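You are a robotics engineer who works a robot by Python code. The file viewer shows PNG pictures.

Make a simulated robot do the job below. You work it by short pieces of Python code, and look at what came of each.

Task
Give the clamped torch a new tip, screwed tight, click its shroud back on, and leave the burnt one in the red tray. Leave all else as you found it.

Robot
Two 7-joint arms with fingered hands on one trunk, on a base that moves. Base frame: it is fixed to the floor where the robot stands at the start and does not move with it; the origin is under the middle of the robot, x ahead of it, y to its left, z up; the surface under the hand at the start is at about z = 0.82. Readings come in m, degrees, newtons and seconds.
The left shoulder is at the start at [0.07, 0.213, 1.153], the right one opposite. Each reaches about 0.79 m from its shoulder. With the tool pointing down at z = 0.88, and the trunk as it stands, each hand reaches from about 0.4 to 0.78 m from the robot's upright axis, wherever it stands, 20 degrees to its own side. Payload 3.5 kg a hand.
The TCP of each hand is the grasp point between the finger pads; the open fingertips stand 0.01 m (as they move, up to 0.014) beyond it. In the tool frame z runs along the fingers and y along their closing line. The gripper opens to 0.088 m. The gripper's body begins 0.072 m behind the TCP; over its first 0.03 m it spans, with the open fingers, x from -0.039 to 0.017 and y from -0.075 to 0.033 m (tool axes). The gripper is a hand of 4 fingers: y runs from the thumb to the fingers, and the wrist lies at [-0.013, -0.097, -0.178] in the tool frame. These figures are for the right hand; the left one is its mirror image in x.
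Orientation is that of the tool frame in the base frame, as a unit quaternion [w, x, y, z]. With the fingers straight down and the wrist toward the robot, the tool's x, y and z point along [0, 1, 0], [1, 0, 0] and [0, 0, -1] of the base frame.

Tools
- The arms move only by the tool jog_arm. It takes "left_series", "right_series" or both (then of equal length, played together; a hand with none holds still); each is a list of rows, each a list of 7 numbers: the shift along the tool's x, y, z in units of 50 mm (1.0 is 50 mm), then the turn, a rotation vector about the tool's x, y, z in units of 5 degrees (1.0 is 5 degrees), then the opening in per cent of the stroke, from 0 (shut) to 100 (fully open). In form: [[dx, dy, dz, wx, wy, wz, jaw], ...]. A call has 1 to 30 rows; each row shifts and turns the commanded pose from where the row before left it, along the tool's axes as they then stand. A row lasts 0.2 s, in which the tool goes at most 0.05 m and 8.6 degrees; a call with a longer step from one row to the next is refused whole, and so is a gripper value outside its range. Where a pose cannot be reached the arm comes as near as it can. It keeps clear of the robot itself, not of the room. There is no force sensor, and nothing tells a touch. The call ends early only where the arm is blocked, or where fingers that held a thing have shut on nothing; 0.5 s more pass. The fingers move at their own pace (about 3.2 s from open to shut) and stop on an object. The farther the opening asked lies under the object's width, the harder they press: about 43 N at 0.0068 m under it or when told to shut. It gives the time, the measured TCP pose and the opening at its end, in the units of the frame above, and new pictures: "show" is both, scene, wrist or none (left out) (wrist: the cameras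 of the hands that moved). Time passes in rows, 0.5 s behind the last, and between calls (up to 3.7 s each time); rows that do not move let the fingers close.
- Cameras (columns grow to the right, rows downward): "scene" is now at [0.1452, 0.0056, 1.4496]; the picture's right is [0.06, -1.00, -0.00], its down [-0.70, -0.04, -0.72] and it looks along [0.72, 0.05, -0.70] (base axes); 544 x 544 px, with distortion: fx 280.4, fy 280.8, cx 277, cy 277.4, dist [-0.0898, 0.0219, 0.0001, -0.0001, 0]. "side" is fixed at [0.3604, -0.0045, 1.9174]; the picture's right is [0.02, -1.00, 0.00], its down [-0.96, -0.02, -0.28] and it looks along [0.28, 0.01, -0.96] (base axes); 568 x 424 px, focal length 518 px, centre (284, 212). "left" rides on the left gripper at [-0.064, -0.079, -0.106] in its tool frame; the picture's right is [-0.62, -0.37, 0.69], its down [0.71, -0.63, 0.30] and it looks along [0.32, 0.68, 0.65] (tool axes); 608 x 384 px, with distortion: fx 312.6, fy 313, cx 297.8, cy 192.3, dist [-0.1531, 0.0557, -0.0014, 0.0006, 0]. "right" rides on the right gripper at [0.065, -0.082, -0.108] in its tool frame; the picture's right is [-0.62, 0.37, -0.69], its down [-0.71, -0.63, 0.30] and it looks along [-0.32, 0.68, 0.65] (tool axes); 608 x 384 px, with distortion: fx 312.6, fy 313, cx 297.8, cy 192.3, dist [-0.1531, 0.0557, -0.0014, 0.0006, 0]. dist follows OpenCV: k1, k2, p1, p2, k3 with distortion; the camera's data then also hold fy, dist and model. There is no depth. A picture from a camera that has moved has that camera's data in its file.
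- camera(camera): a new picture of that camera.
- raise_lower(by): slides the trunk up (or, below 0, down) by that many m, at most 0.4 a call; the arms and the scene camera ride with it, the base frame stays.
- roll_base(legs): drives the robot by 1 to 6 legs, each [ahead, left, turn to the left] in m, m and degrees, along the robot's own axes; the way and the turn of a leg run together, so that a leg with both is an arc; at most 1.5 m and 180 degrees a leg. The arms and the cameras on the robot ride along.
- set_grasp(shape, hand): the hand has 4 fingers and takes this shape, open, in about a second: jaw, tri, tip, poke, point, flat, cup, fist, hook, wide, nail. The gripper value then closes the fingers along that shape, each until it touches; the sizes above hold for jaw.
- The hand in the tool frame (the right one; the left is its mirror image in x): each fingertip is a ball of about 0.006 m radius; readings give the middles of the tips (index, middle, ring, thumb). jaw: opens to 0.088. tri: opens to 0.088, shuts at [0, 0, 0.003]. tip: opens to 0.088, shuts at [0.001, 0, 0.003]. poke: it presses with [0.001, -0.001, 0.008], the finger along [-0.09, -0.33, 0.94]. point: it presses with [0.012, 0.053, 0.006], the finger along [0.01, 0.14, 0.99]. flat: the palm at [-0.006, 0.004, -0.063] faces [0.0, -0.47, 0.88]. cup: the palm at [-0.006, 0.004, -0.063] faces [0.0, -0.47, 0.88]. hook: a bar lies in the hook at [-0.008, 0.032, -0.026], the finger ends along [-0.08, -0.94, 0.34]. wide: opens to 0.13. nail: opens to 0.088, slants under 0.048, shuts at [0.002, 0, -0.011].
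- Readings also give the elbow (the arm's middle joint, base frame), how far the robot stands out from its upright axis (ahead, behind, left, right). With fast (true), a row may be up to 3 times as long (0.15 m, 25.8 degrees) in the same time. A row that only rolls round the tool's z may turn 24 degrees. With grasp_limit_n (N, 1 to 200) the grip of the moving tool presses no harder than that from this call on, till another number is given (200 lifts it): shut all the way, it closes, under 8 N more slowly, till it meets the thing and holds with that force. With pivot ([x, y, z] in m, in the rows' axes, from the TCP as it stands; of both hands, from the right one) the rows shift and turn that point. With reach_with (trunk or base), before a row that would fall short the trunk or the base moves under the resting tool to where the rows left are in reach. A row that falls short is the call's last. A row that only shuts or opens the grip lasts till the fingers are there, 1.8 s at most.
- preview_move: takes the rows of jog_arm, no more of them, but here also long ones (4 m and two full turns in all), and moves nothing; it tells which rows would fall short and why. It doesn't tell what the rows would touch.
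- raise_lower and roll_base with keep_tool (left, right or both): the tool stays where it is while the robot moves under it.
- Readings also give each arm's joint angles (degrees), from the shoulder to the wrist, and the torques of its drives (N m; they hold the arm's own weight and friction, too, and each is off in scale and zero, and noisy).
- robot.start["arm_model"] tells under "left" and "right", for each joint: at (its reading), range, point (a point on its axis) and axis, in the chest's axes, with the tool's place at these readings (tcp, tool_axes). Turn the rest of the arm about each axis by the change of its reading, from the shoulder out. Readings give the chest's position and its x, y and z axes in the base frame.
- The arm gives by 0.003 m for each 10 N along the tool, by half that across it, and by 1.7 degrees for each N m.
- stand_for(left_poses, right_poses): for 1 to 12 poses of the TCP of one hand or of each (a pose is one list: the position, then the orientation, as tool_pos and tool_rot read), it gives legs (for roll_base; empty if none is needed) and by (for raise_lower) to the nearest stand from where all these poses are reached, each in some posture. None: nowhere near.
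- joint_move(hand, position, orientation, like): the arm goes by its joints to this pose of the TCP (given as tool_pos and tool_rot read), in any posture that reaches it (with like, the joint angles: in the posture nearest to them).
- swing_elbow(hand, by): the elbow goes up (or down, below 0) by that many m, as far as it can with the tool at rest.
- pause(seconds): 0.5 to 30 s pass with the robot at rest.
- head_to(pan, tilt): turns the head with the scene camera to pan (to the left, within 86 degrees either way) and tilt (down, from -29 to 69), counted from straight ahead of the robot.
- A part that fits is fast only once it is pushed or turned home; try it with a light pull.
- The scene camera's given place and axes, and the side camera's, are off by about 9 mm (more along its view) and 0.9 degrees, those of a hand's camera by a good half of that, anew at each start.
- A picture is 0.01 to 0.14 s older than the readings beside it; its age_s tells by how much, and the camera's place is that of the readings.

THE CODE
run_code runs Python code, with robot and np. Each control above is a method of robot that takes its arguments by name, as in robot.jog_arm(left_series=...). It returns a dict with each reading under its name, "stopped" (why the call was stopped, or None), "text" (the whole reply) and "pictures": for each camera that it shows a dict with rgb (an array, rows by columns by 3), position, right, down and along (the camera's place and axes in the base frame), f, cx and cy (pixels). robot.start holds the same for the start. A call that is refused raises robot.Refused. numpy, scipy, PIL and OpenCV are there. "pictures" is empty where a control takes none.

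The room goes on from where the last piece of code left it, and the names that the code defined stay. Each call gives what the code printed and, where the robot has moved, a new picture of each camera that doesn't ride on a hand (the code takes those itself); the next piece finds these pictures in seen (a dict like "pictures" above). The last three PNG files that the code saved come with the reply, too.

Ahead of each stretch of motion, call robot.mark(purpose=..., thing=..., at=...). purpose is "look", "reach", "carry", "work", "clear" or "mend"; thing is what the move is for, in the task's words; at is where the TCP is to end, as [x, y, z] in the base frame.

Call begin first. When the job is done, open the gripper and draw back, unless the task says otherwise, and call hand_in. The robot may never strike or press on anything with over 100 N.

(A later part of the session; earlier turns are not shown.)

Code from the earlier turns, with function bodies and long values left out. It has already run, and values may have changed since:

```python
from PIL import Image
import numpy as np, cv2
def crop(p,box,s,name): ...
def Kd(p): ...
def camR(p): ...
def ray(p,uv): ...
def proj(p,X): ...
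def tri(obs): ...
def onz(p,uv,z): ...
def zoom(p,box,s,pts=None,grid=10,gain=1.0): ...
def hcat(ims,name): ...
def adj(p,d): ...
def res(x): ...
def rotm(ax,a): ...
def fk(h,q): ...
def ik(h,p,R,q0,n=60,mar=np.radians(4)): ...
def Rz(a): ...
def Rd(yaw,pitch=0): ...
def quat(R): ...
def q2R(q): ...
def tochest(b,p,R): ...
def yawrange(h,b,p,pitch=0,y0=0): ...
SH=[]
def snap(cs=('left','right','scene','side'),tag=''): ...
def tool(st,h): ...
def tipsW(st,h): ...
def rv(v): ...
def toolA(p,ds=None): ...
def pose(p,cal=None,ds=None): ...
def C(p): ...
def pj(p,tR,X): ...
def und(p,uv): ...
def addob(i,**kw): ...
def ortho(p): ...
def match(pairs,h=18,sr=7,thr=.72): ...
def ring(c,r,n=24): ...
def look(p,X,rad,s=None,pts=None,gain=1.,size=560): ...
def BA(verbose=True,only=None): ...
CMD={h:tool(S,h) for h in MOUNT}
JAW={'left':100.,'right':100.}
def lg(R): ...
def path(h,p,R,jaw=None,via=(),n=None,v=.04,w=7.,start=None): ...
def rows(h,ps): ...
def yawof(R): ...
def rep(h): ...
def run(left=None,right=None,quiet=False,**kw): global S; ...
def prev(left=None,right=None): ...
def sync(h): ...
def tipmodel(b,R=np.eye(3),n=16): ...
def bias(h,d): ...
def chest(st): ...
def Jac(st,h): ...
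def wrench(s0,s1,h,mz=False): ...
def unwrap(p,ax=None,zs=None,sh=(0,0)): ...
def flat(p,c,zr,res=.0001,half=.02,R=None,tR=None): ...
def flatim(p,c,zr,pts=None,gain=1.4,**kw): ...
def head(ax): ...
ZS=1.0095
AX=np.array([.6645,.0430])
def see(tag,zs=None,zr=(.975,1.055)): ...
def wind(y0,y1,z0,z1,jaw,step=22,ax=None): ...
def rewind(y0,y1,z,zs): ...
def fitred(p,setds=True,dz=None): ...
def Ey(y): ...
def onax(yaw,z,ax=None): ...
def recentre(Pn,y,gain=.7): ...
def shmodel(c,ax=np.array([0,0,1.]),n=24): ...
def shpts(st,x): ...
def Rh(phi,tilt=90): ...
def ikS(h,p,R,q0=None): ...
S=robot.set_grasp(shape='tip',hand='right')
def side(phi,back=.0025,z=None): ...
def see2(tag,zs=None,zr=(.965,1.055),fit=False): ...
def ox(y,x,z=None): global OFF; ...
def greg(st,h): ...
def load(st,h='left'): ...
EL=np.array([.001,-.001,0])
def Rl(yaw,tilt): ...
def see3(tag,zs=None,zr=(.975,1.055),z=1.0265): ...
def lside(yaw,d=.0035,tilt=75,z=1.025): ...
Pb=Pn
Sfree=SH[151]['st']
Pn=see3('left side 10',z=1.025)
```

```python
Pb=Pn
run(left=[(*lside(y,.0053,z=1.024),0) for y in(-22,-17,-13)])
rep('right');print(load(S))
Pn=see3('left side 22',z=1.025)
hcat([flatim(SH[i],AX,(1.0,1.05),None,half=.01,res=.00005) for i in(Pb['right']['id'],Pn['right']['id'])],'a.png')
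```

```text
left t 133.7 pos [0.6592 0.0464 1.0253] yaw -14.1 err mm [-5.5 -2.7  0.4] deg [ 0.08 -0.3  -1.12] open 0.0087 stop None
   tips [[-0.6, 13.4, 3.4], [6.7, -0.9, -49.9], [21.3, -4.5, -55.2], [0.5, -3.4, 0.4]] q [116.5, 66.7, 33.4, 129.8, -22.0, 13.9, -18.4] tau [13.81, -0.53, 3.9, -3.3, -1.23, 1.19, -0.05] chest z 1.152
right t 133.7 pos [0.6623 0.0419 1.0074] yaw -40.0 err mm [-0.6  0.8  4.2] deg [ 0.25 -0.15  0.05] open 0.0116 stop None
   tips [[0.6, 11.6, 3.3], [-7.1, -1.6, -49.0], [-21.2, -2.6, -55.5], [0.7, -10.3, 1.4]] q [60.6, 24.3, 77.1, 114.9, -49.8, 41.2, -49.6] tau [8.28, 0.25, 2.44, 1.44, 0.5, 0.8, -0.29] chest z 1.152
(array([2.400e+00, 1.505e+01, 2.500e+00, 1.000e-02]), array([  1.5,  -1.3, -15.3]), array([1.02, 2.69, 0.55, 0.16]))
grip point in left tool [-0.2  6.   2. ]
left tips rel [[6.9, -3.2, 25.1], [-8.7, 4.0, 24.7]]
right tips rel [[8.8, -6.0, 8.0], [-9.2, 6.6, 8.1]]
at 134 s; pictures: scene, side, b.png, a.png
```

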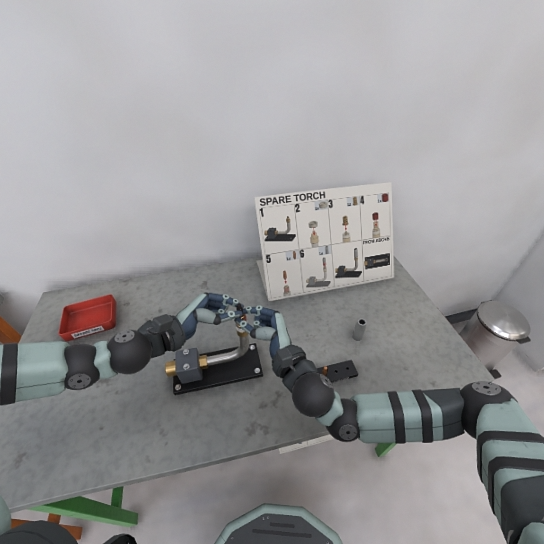

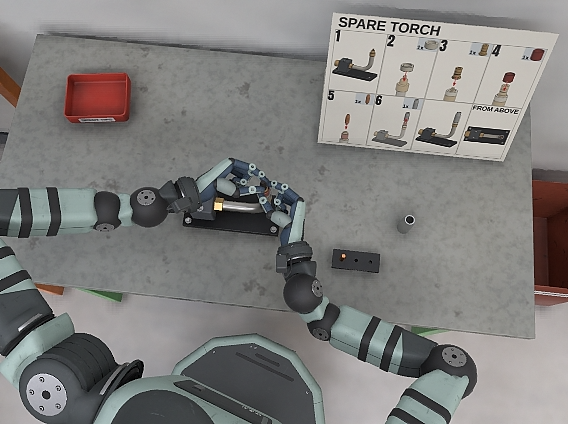

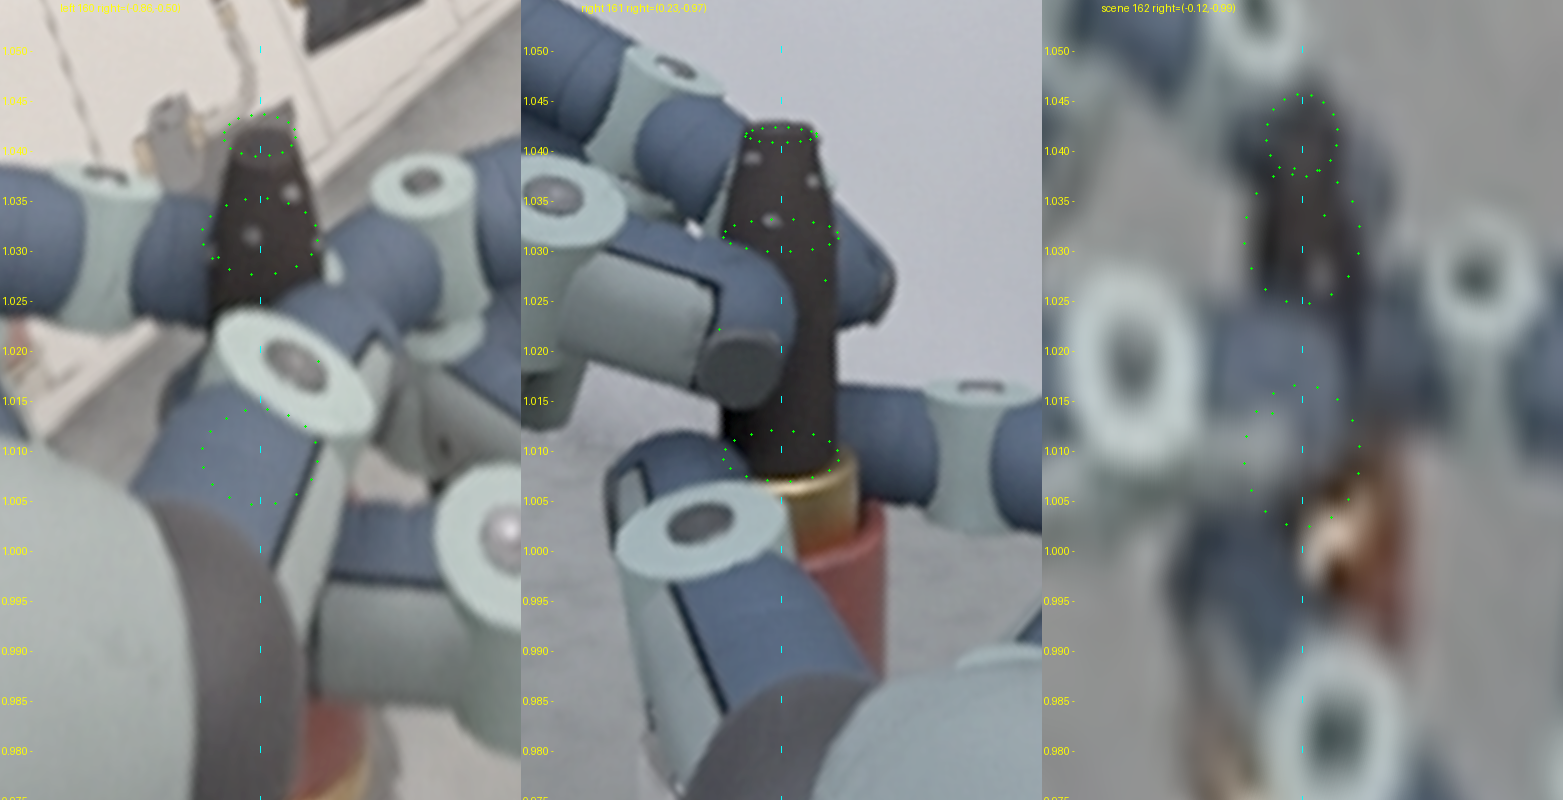

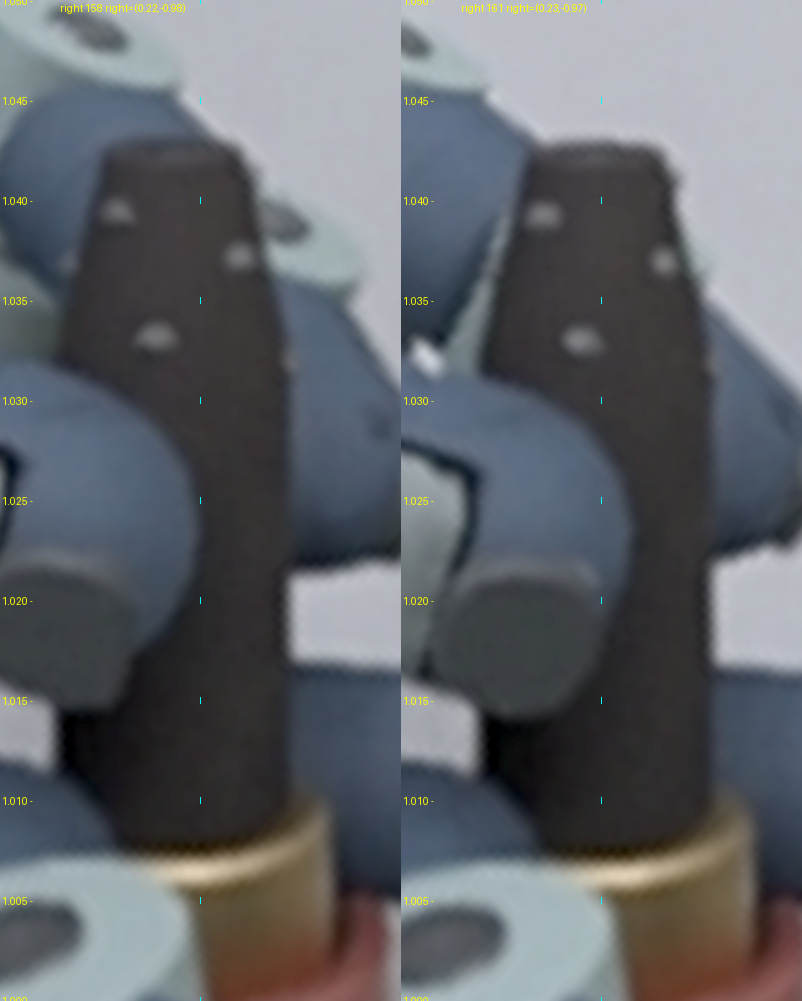

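```python
Pb=Pn
run(left=[(*lside(y,.004,z=1.024),0) for y in(-10,-6,-2,2)])
rep('right');print(load(S))
Pn=see3('left side 37',z=1.025)
hcat([flatim(SH[i],AX,(1.0,1.05),None,half=.01,res=.00005) for i in(Pb['right']['id'],Pn['right']['id'])],'a.png')
```

```text
left t 134.9 pos [0.6603 0.045  1.0256] yaw 1.1 err mm [-3.1 -3.   1. ] deg [ 0.17  0.1  -0.95] open 0.0087 stop None
   tips [[-0.6, 13.4, 3.4], [6.7, -0.9, -49.9], [21.3, -4.5, -55.2], [0.5, -3.4, 0.4]] q [109.4, 63.2, 35.9, 138.6, -33.0, 39.3, -25.4] tau [13.41, -0.58, 3.73, -2.08, -1.28, 0.83, -0.05] chest z 1.152
right t 134.9 pos [0.6624 0.0421 1.0074] yaw -40.0 err mm [-0.5  1.   4.2] deg [ 0.25 -0.15  0.05] open 0.0116 stop None
   tips [[0.6, 11.6, 3.3], [-7.1, -1.6, -49.0], [-21.2, -2.6, -55.5], [0.7, -10.3, 1.4]] q [60.6, 24.4, 77.1, 114.9, -49.7, 41.2, -49.5] tau [8.04, 0.97, 2.49, 1.98, 0.28, 0.86, -0.32] chest z 1.152
(array([ 6.35, -2.41, -0.68,  0.21]), array([-0. ,  6.3,  2.6]), array([0.94, 2.37, 0.48, 0.21]))
grip point in left tool [0.  4.2 2.2]
left tips rel [[9.3, -1.2, 25.3], [-7.6, 1.7, 25.0]]
right tips rel [[8.9, -5.8, 8.0], [-9.1, 6.8, 8.1]]
at 135 s; pictures: scene, side, b.png, a.png
```

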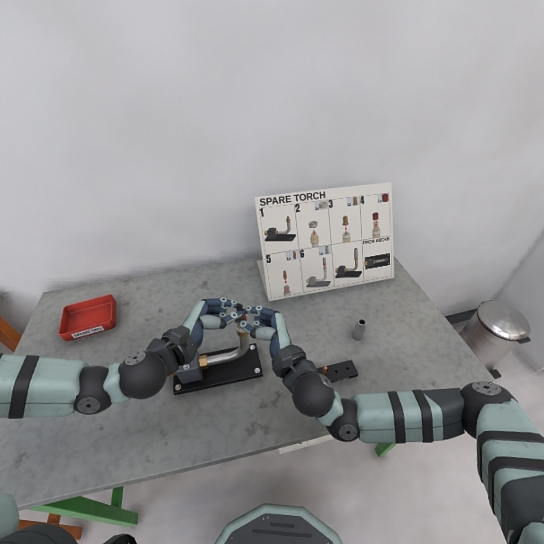

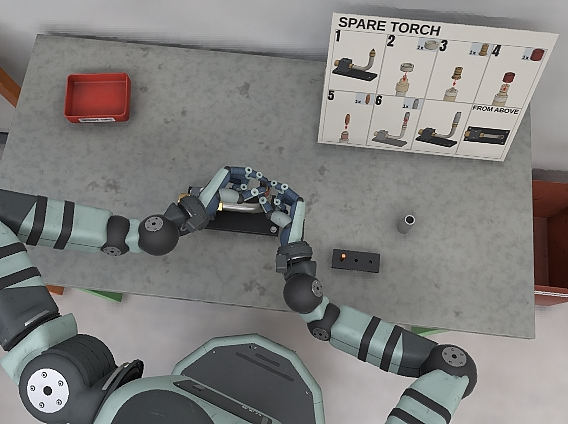

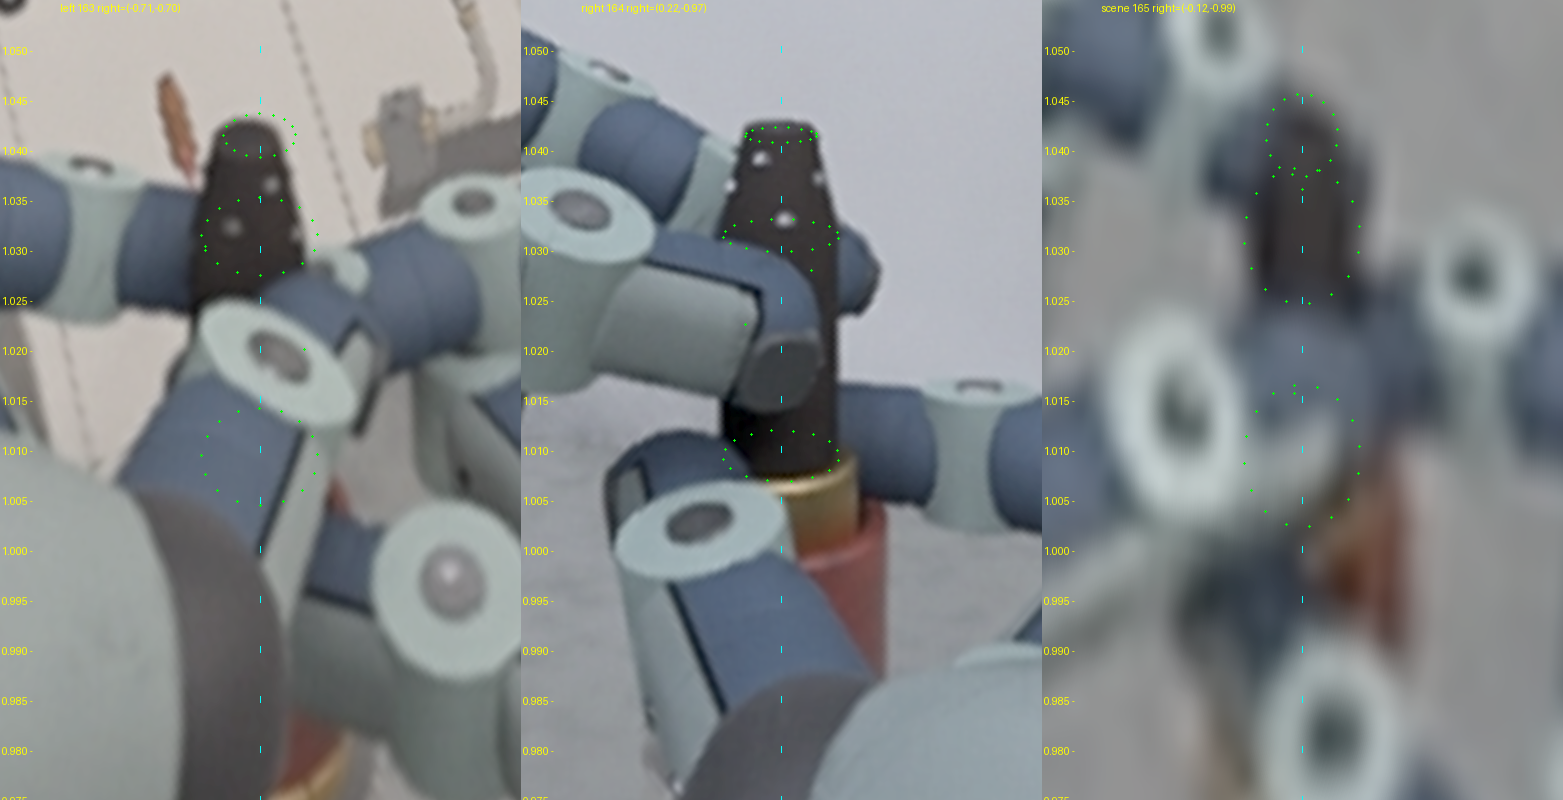

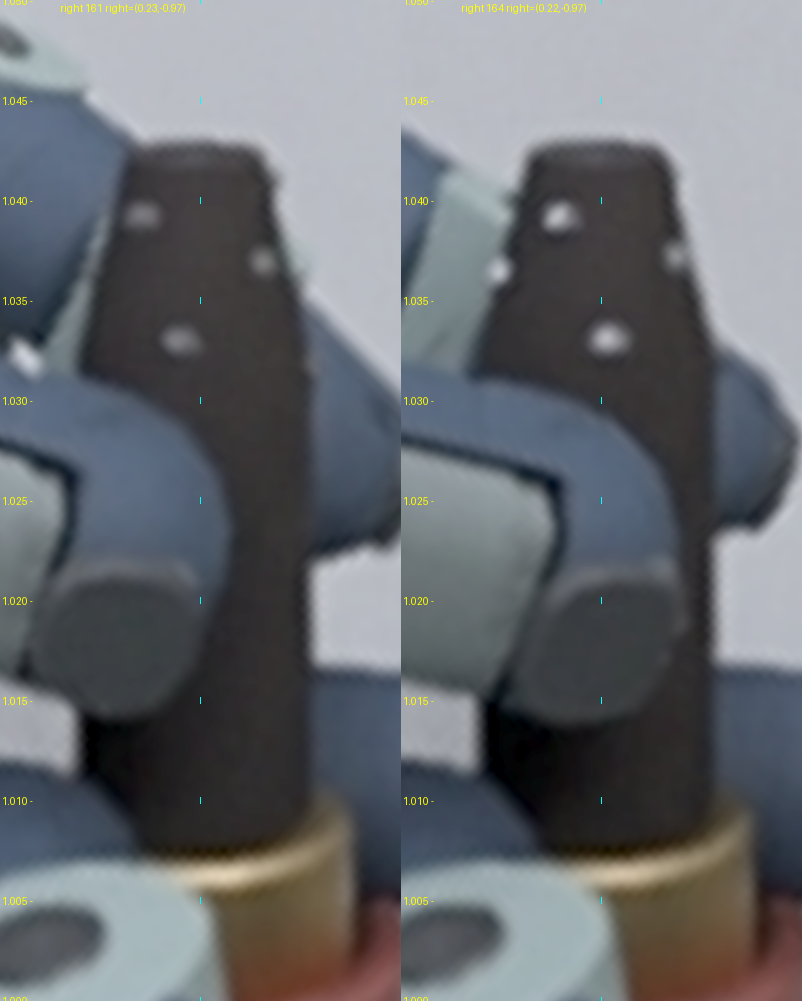

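```python
Pb=Pn
ps=[(*lside(y,.004,z=1.024),0) for y in(5,9,13,16)]
prev(left=ps+[(*lside(y,.004,z=1.024),0) for y in(20,25,30)])
run(left=ps)
rep('right');print(load(S))
Pn=see3('left side 51',z=1.025)
hcat([flatim(SH[i],AX,(1.0,1.05),None,half=.01,res=.00005) for i in(Pb['right']['id'],Pn['right']['id'])],'a.png')
```

```text
every row is in reach
left fingertips at the last pose, as now bent (base frame): [[0.675, 0.05, 1.026], [0.637, 0.089, 1.032], [0.63, 0.095, 1.02], [0.659, 0.045, 1.026]]
left t 136.0 pos [0.66   0.0427 1.0261] yaw 15.2 err mm [-2.4 -5.1  1.5] deg [ 0.61 -0.01 -0.76] open 0.0097 stop None
   tips [[-0.6, 13.0, 2.9], [6.7, -0.9, -49.9], [21.3, -4.5, -55.2], [0.5, -3.4, 0.4]] q [83.6, 51.1, 51.4, 143.3, -77.0, 60.5, -68.3] tau [14.98, 5.16, 3.72, -0.73, -1.55, -0.19, 0.1] chest z 1.1526
right t 136.0 pos [0.6624 0.0418 1.0074] yaw -40.0 err mm [-0.5  0.7  4.2] deg [ 0.25 -0.15  0.05] open 0.0116 stop None
   tips [[0.6, 11.6, 3.3], [-7.1, -1.6, -49.0], [-21.2, -2.6, -55.5], [0.7, -10.3, 1.4]] q [60.7, 24.3, 77.2, 115.2, -49.8, 41.5, -49.8] tau [8.17, 0.79, 2.93, 0.95, 0.05, 0.95, -0.33] chest z 1.1526
(array([ 8.12, -3.89,  1.63,  0.76]), array([-3.1,  6.8,  5.2]), array([1.03, 1.39, 0.31, 0.22]))
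grip point in left tool [0.8 4.4 1.2]
left tips rel [[8.8, 0.3, 25.9], [-7.7, -1.4, 25.5]]
right tips rel [[8.9, -6.1, 8.0], [-9.1, 6.5, 8.1]]
at 136 s; pictures: scene, side, b.png, a.png
```

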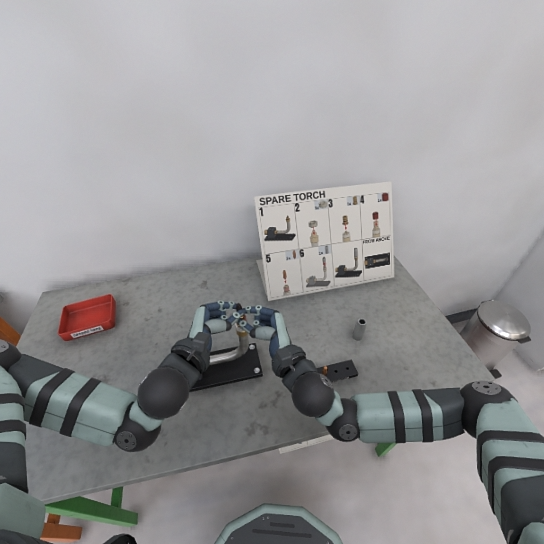

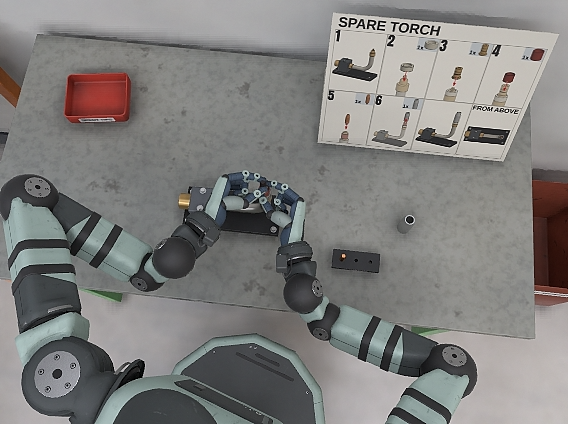

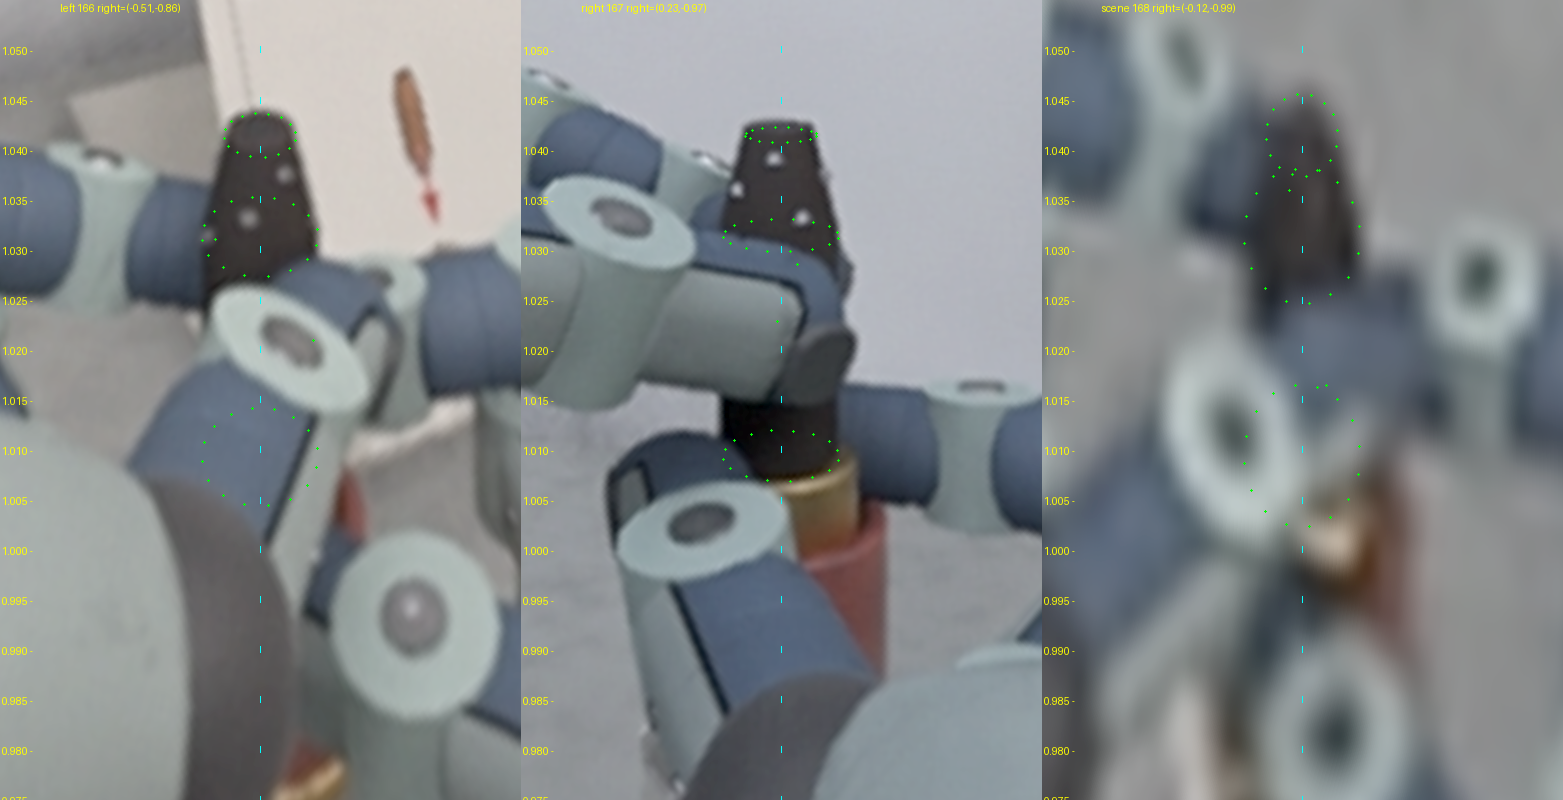

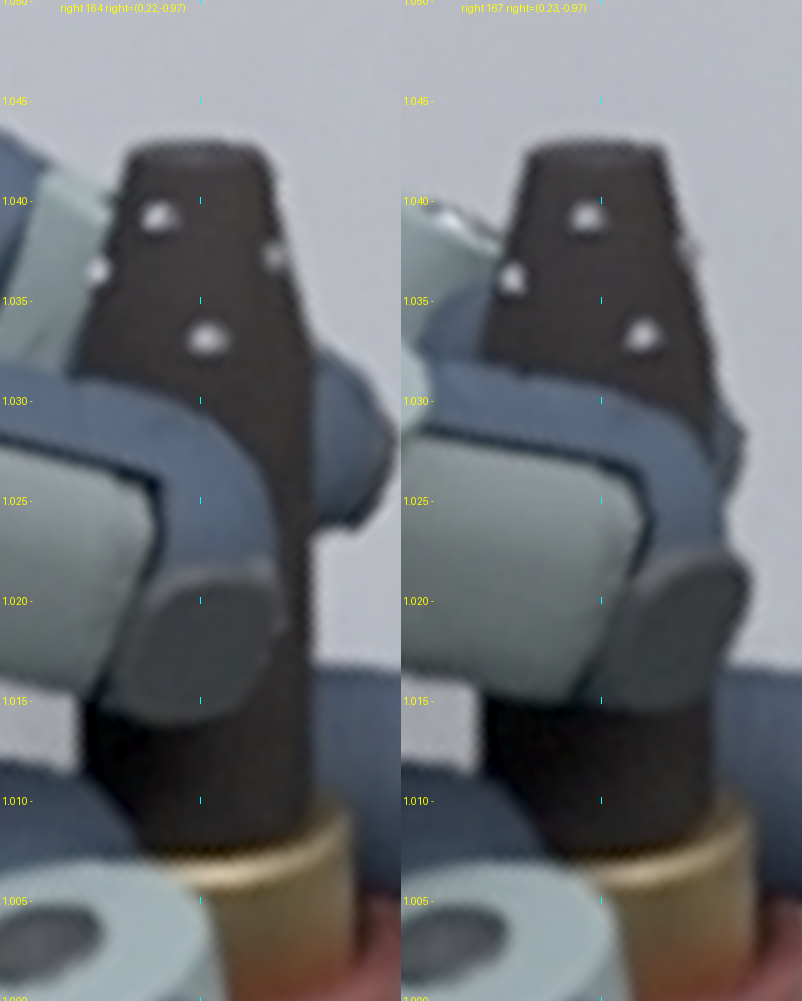

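```python
ys=[13,7,-1,-9,-17,-25,-33,-41,-47,-50]
run(left=[(*CMD['left'],27)]+[(*lside(y,.003,z=1.0235),27 if y>-45 else 24) for y in ys],grasp_limit_n=20)
rep('right')
Pn=see3('left side 2nd',z=1.025)
```

```text
left t 139.5 pos [0.6653 0.0454 1.0245] yaw -50.1 err mm [-0.5 -0.5  0.7] deg [-0.11  0.09 -0.14] open 0.0204 stop None
   tips [[0.0, 15.8, 2.8], [7.0, -3.3, -39.7], [21.3, -6.2, -45.9], [-0.6, -16.3, 2.0]] q [109.5, 54.8, 40.0, 98.8, -24.5, -38.4, -10.9] tau [18.39, -3.0, 4.51, -0.91, -0.92, -0.2, -0.12] chest z 1.1537
right t 139.5 pos [0.6628 0.0423 1.0074] yaw -40.0 err mm [-0.1  1.2  4.2] deg [ 0.25 -0.15  0.05] open 0.0116 stop None
   tips [[0.6, 11.6, 3.3], [-7.1, -1.6, -49.0], [-21.2, -2.6, -55.5], [0.7, -10.3, 1.4]] q [60.5, 24.4, 77.1, 115.3, -50.3, 41.3, -50.1] tau [8.15, 1.11, 2.41, 1.28, 0.58, 0.77, -0.24] chest z 1.1537
grip point in left tool [-1.   1.3  2. ]
left tips rel [[8.9, -11.5, 23.8], [-11.2, 13.6, 24.6]]
right tips rel [[9.3, -5.6, 8.0], [-8.7, 7.0, 8.1]]
at 139 s; pictures: scene, side, b.png
```

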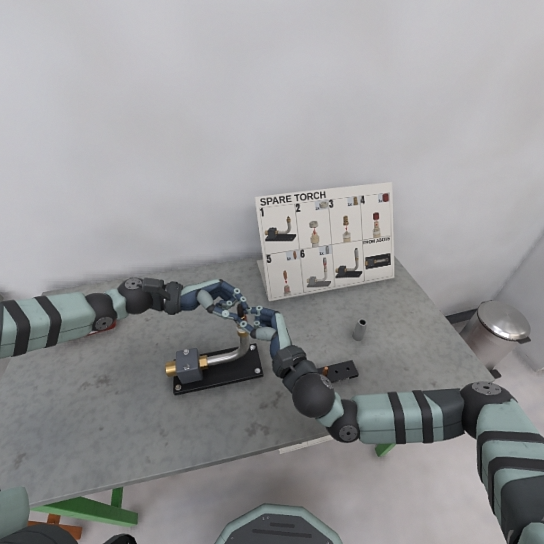

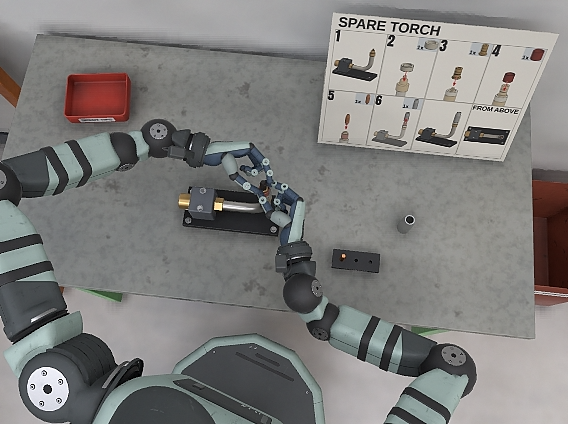

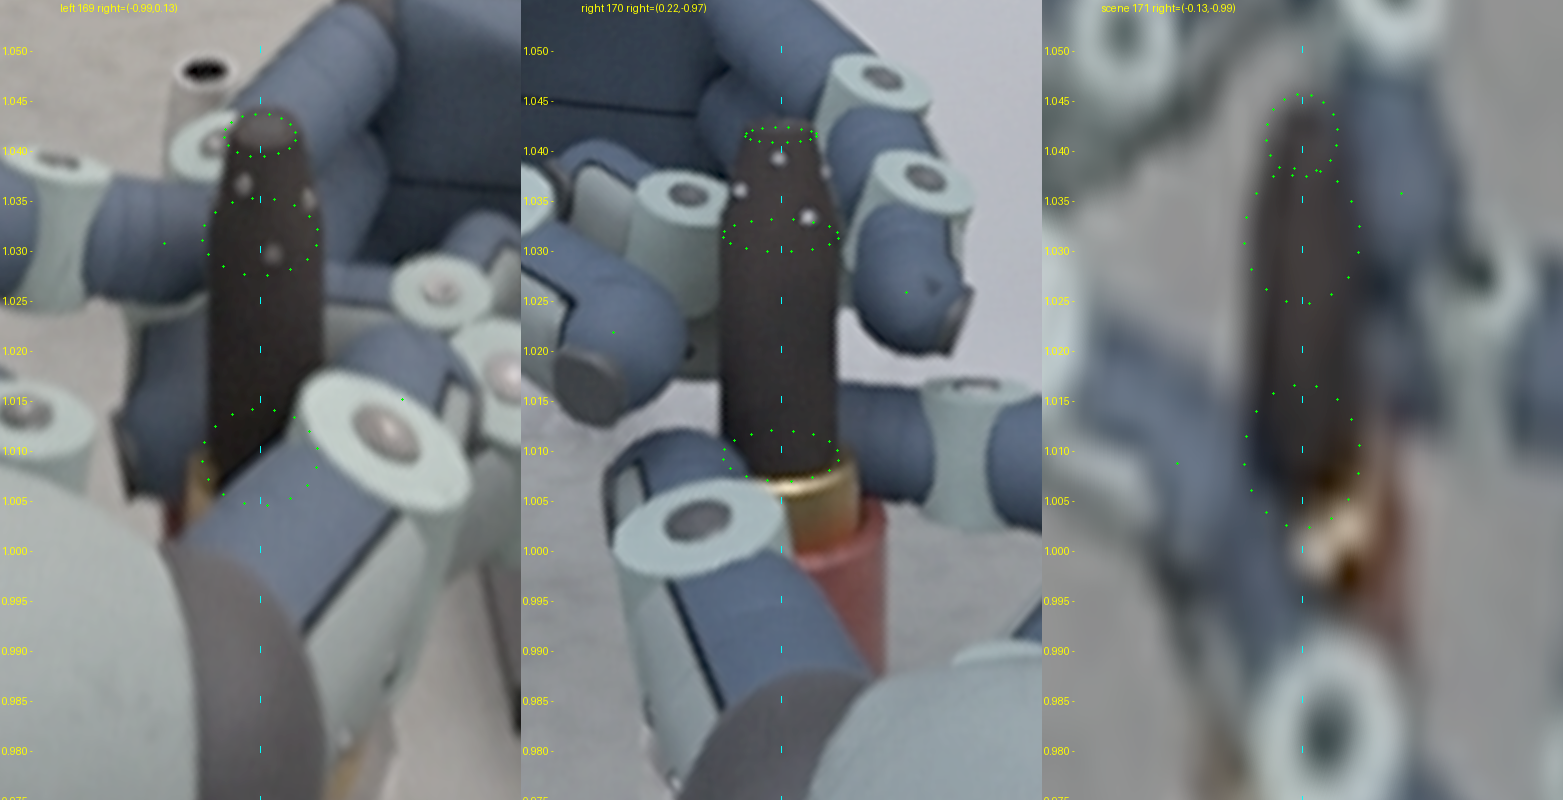

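```python
Pb=Pn
robot.mark(purpose='work',thing='burnt tip',at=[*map(float,AX),1.025])
run(left=[(*lside(-50,.003,z=1.0235),0)]+[(*lside(y,.003,z=1.0237),0) for y in(-47,-41,-33,-25,-17,-9,-3,0)],grasp_limit_n=12)
rep('right')
Pn=see3('left side 2nd end',z=1.025)
hcat([flatim(SH[i],AX,(1.0,1.05),None,half=.01,res=.00005) for i in(146,Pb['right']['id'],Pn['right']['id'])],'a.png')
```

```text
left t 142.6 pos [0.6653 0.0451 1.0259] yaw -0.2 err mm [ 1.8 -1.9  1.9] deg [-0.18 -0.08 -0.24] open 0.0063 stop None
   tips [[-2.8, 8.6, 4.5], [6.9, -2.2, -49.4], [20.2, -4.0, -55.0], [0.4, -10.0, 2.1]] q [109.7, 64.5, 36.5, 137.4, -31.0, 36.1, -24.4] tau [11.75, -1.79, 3.21, 1.02, -0.81, -0.37, -0.17] chest z 1.1536
right t 142.6 pos [0.6628 0.0422 1.0074] yaw -40.0 err mm [-0.1  1.1  4.2] deg [ 0.25 -0.15  0.05] open 0.0116 stop None
   tips [[0.6, 11.6, 3.3], [-7.1, -1.6, -49.0], [-21.2, -2.6, -55.5], [0.7, -10.3, 1.4]] q [60.5, 24.3, 77.1, 115.2, -50.2, 41.3, -50.1] tau [7.88, 1.37, 3.06, 0.83, 0.28, 0.89, -0.31] chest z 1.1536
grip point in left tool [ 0.3 -0.8  2.3]
left tips rel [[9.4, -3.0, 27.5], [-9.2, 0.2, 25.0]]
right tips rel [[9.3, -5.7, 8.0], [-8.7, 6.9, 8.1]]
at 143 s; pictures: scene, side, b.png, a.png
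```

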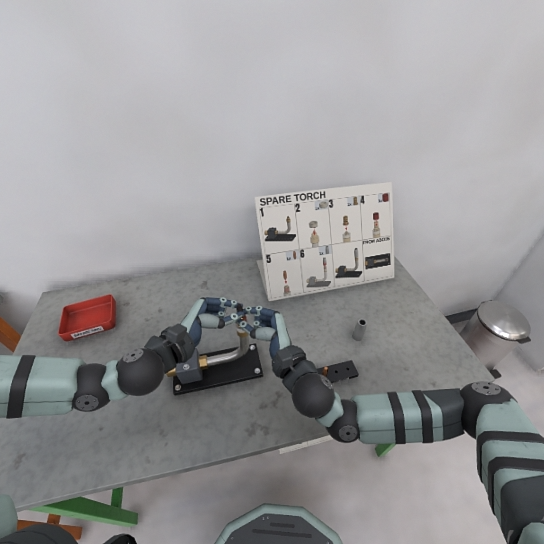

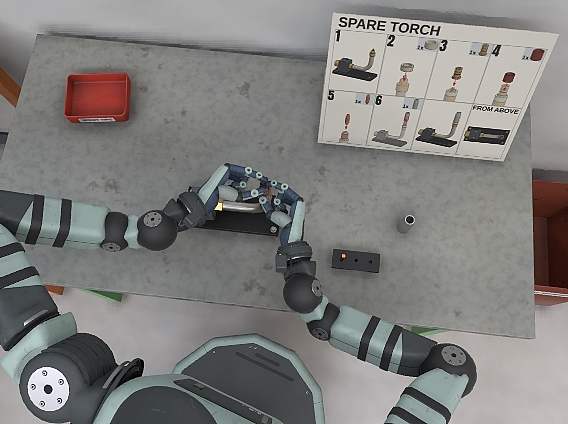

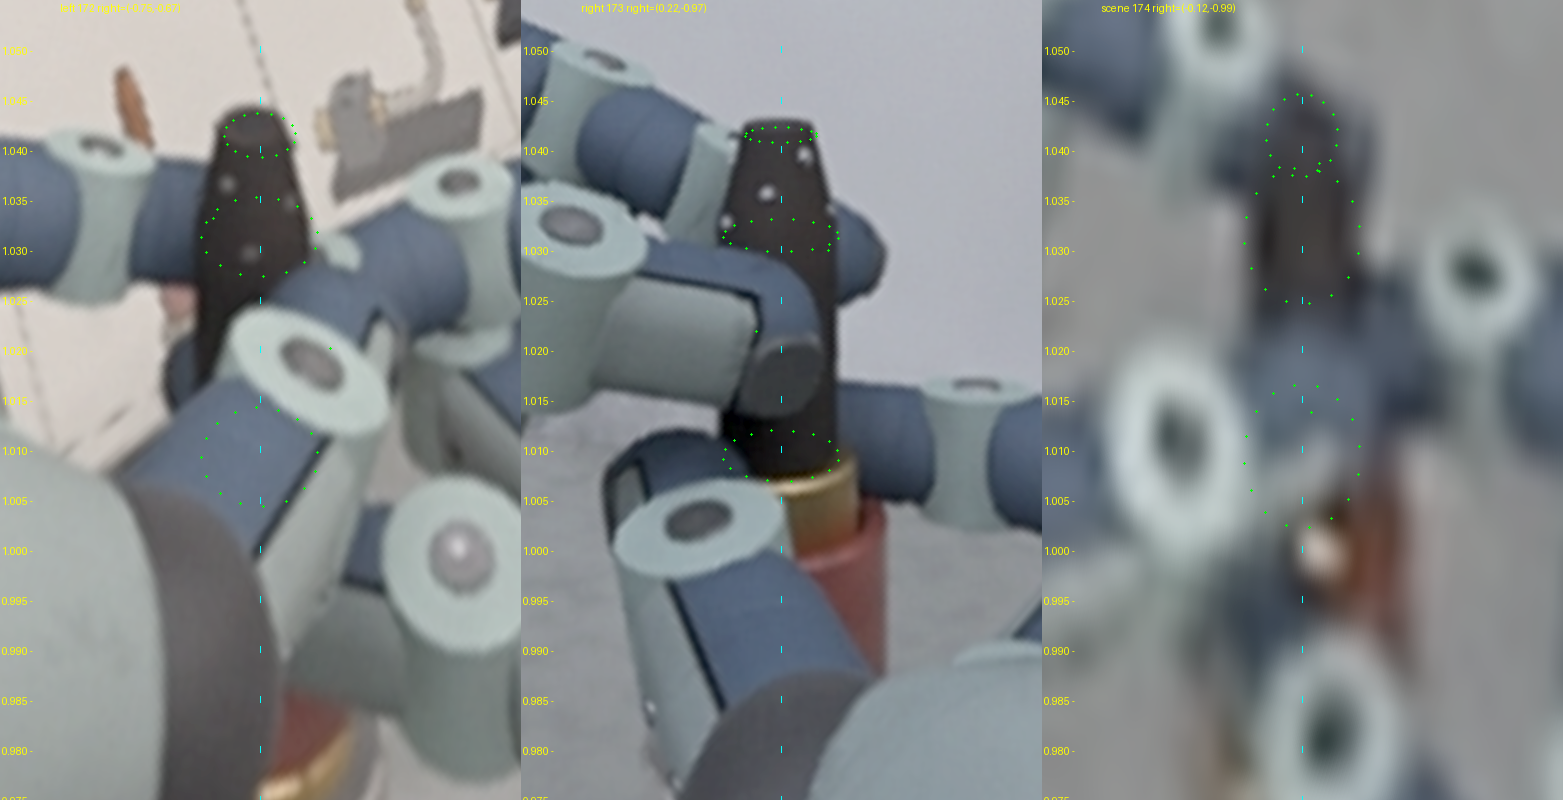

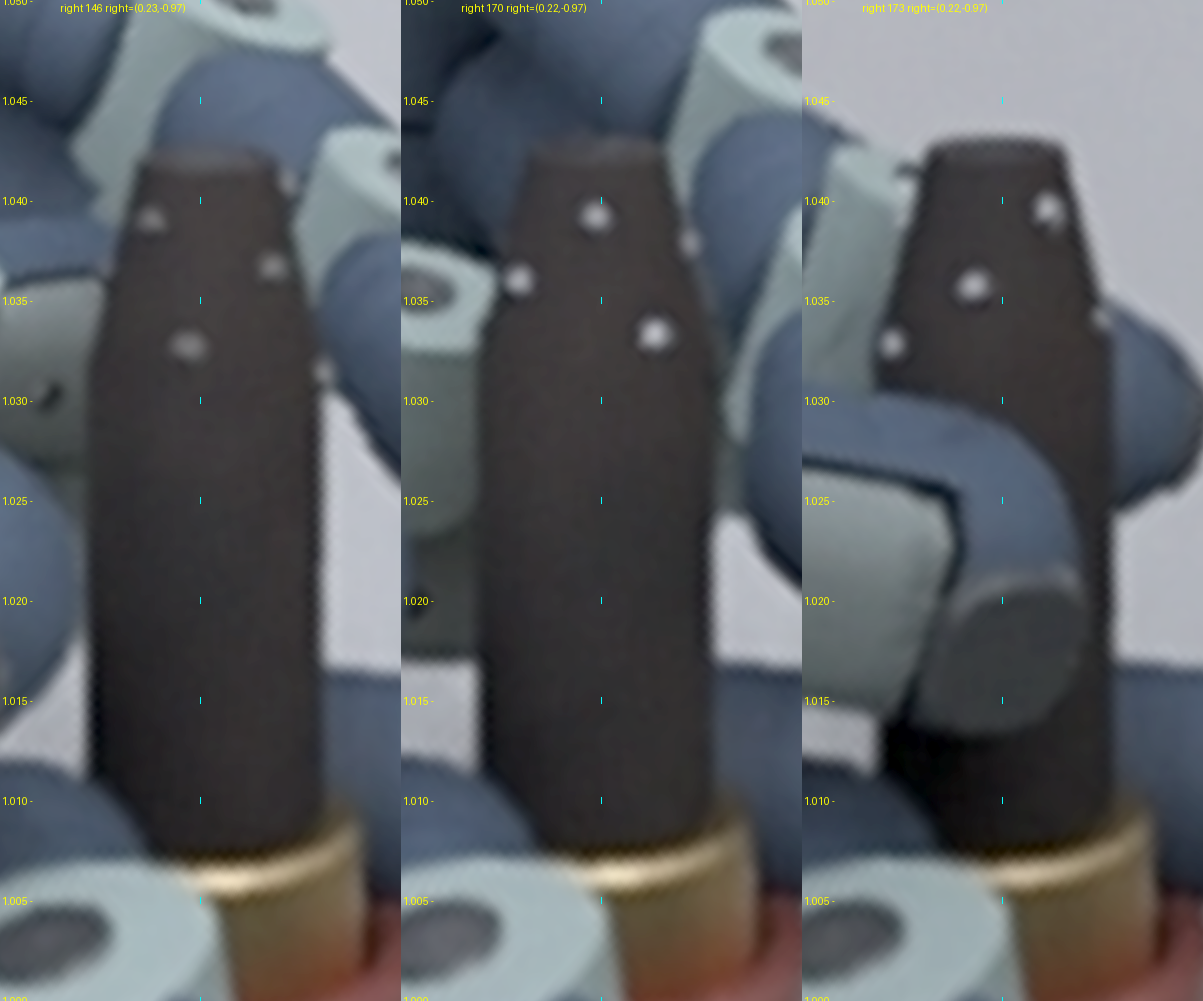

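```python
robot.mark(purpose='reach',thing='burnt tip',at=[*map(float,AX),1.0305])
OFF=np.array([-.0007,0,0]);ZG=1.0305
a0=CMD['left'][0].copy();L=[(*CMD['left'],27)]*2
m=12;k=np.arange(m);wt=np.minimum(1,(k+1)/2.5);ss=np.cumsum(wt)/wt.sum()
for s_ in ss:L.append((a0+(onax(-45,ZG)[0]-a0)*s_,Rl(-45*s_,75*(1-s_)),27))
L+=[(*onax(y,ZG),j) for y,j in((-59,27),(-79,27),(-100,26),(-121,26),(-140,25),(-153,23),(-160,20))]
RW=Rh(75);PW=np.array([.69,-.21,1.02])
Rr=[(*side(50,z=1.006),34),(*side(50,z=1.008),34)]*1+[(*side(50,z=1.008),34)]
JAW['right']=34
Rr+=path('right',PW,RW,via=[side(50,.12,1.008)[0]],start=Rr[-1][:2],n=len(L)-3)
run(left=L,right=Rr)
Pn=see('upright again',zs=ZS+.0003)
Image.fromarray(np.vstack([unwrap(Pn['left']),unwrap(SH[22]),unwrap(SH[19])])).save('a.png')
```

```text
left t 147.4 pos [0.665  0.0411 1.0323] yaw -160.2 err mm [ 1.3 -1.9  1.8] deg [ 0.19 -0.13 -0.21] open 0.0179 stop None
   tips [[0.3, 13.9, 3.6], [7.0, -3.9, -38.6], [20.5, -5.5, -46.7], [0.3, -15.1, 2.0]] q [131.0, 14.5, 27.7, 78.9, -3.8, -79.6, -118.4] tau [20.57, 0.2, 2.55, -3.81, -0.39, -0.46, -0.13] chest z 1.1528
right t 147.4 pos [ 0.6883 -0.2086  1.0191] yaw -15.3 err mm [-1.7  1.4 -0.9] deg [ 0.03  0.23 -0.29] open 0.0326 stop None
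   tips [[-0.1, 21.3, 3.0], [-6.8, -2.9, -39.7], [-21.3, -5.6, -47.5], [0.2, -22.0, 1.7]] q [78.7, 49.4, 75.3, 79.3, -22.4, -30.8, -3.5] tau [14.6, 1.65, 7.0, 0.2, -1.36, 0.01, -0.08] chest z 1.1528
fit [-0.9  1.5] 0.077 axis in tool [-0.2 -0.5  0. ] true-cmd [ 0.4 -0.4  1.8] R thumb [0.0002, -0.022, 0.0017]
at 147 s; pictures: scene, side, b.png, a.png
```

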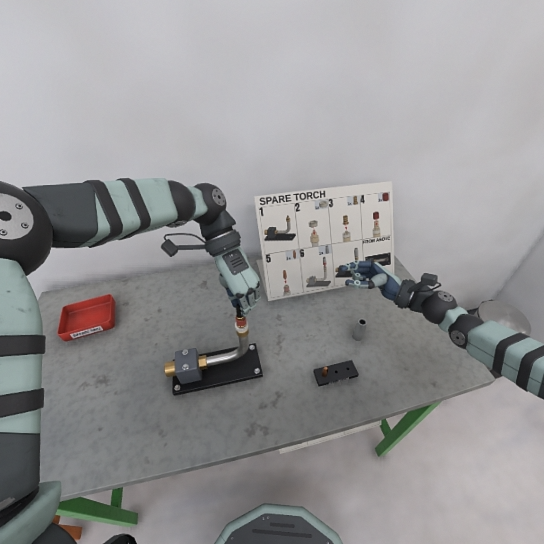

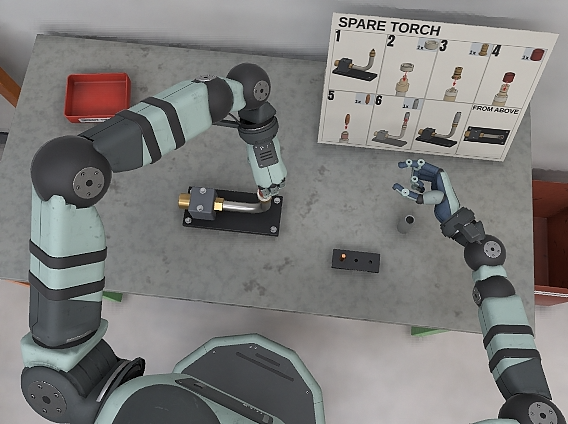

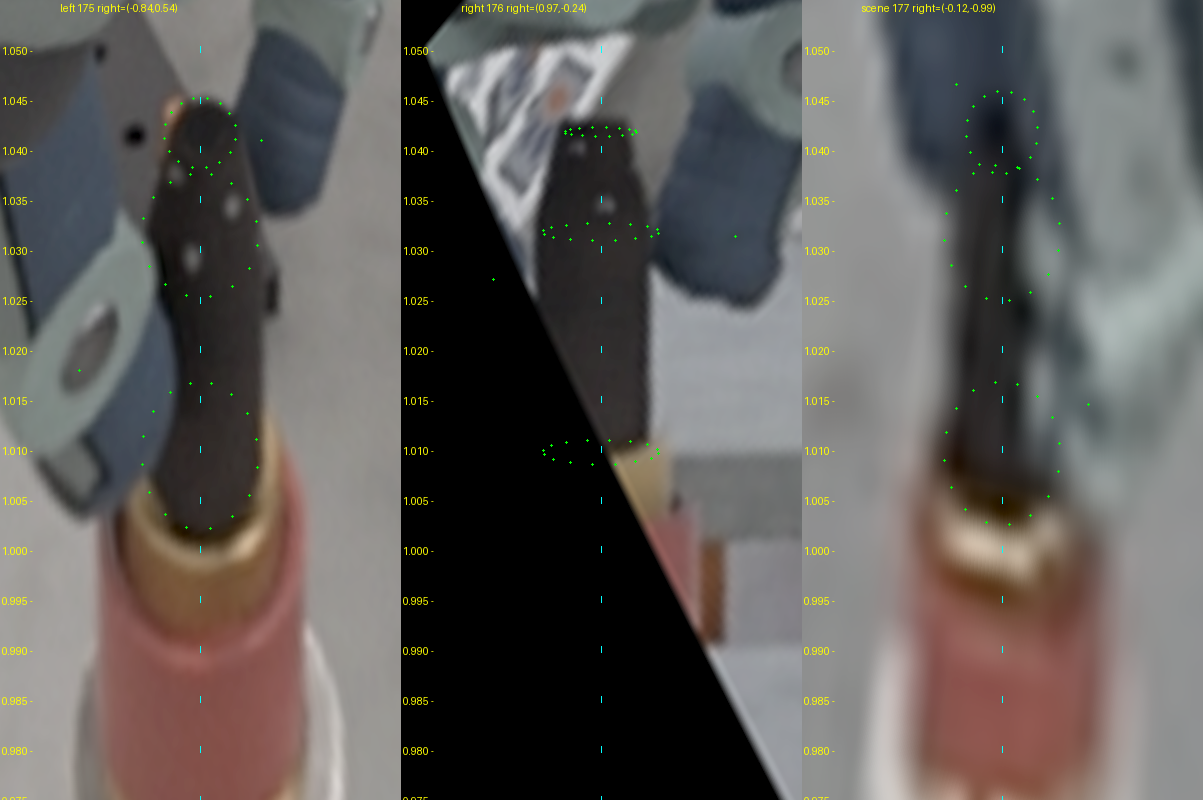

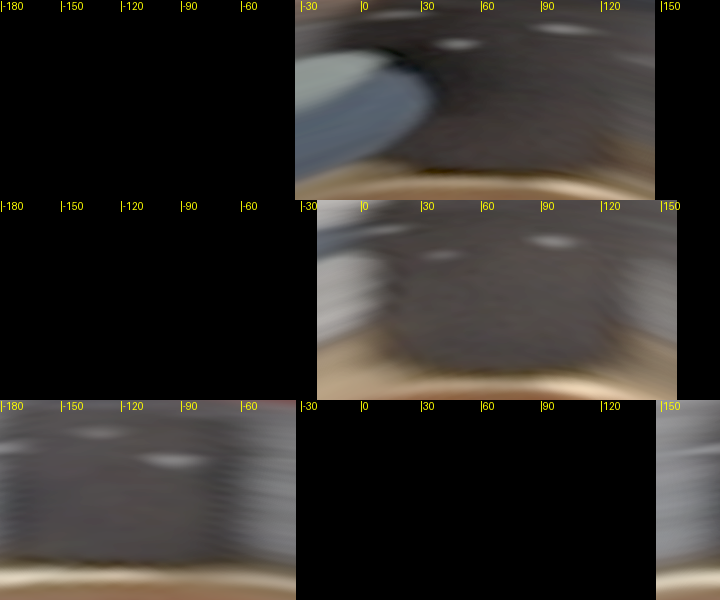

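```python
robot.mark(purpose='work',thing='burnt tip',at=[*map(float,AX),1.033])
Pb=Pn;ZG=1.030
run(left=[(*onax(-160,ZG),18),(*onax(-160,ZG),0)]+wind(-160,25,ZG,ZG+.003,0,step=17),grasp_limit_n=12)
print(load(S))
Pn=see('tip stroke1',zs=ZS+.0008,zr=(.955,1.055))
hcat([flatim(SH[i],AX,(.955,1.055),None) for i in(46,Pn['left']['id'])],'a.png')
```

```text
left t 151.4 pos [0.6639 0.0457 1.0335] yaw 24.9 err mm [ 1.3 -0.1  0.5] deg [ 0.25 -0.03 -0.09] open 0.0085 stop None
   tips [[-1.1, 8.8, 3.1], [7.1, -1.8, -48.7], [21.2, -2.7, -54.6], [0.3, -10.2, 1.8]] q [145.0, -2.9, 46.7, 108.2, 67.8, -20.5, 49.7] tau [19.08, 4.49, 1.89, -4.81, 0.59, 0.36, 0.13] chest z 1.1533
(array([ 1.13, -1.8 ,  2.39,  0.16]), array([-2.1,  0.3, -2.4]), array([0.61, 0.3 , 1.02, 0.05]))
fit [-1.1 -1.1] 0.074 axis in tool [-2.2  0.9 -0. ] true-cmd [ 0.2 -1.2  0.5] R thumb [0.0002, -0.022, 0.0017]
at 151 s; pictures: scene, side, b.png, a.png
```

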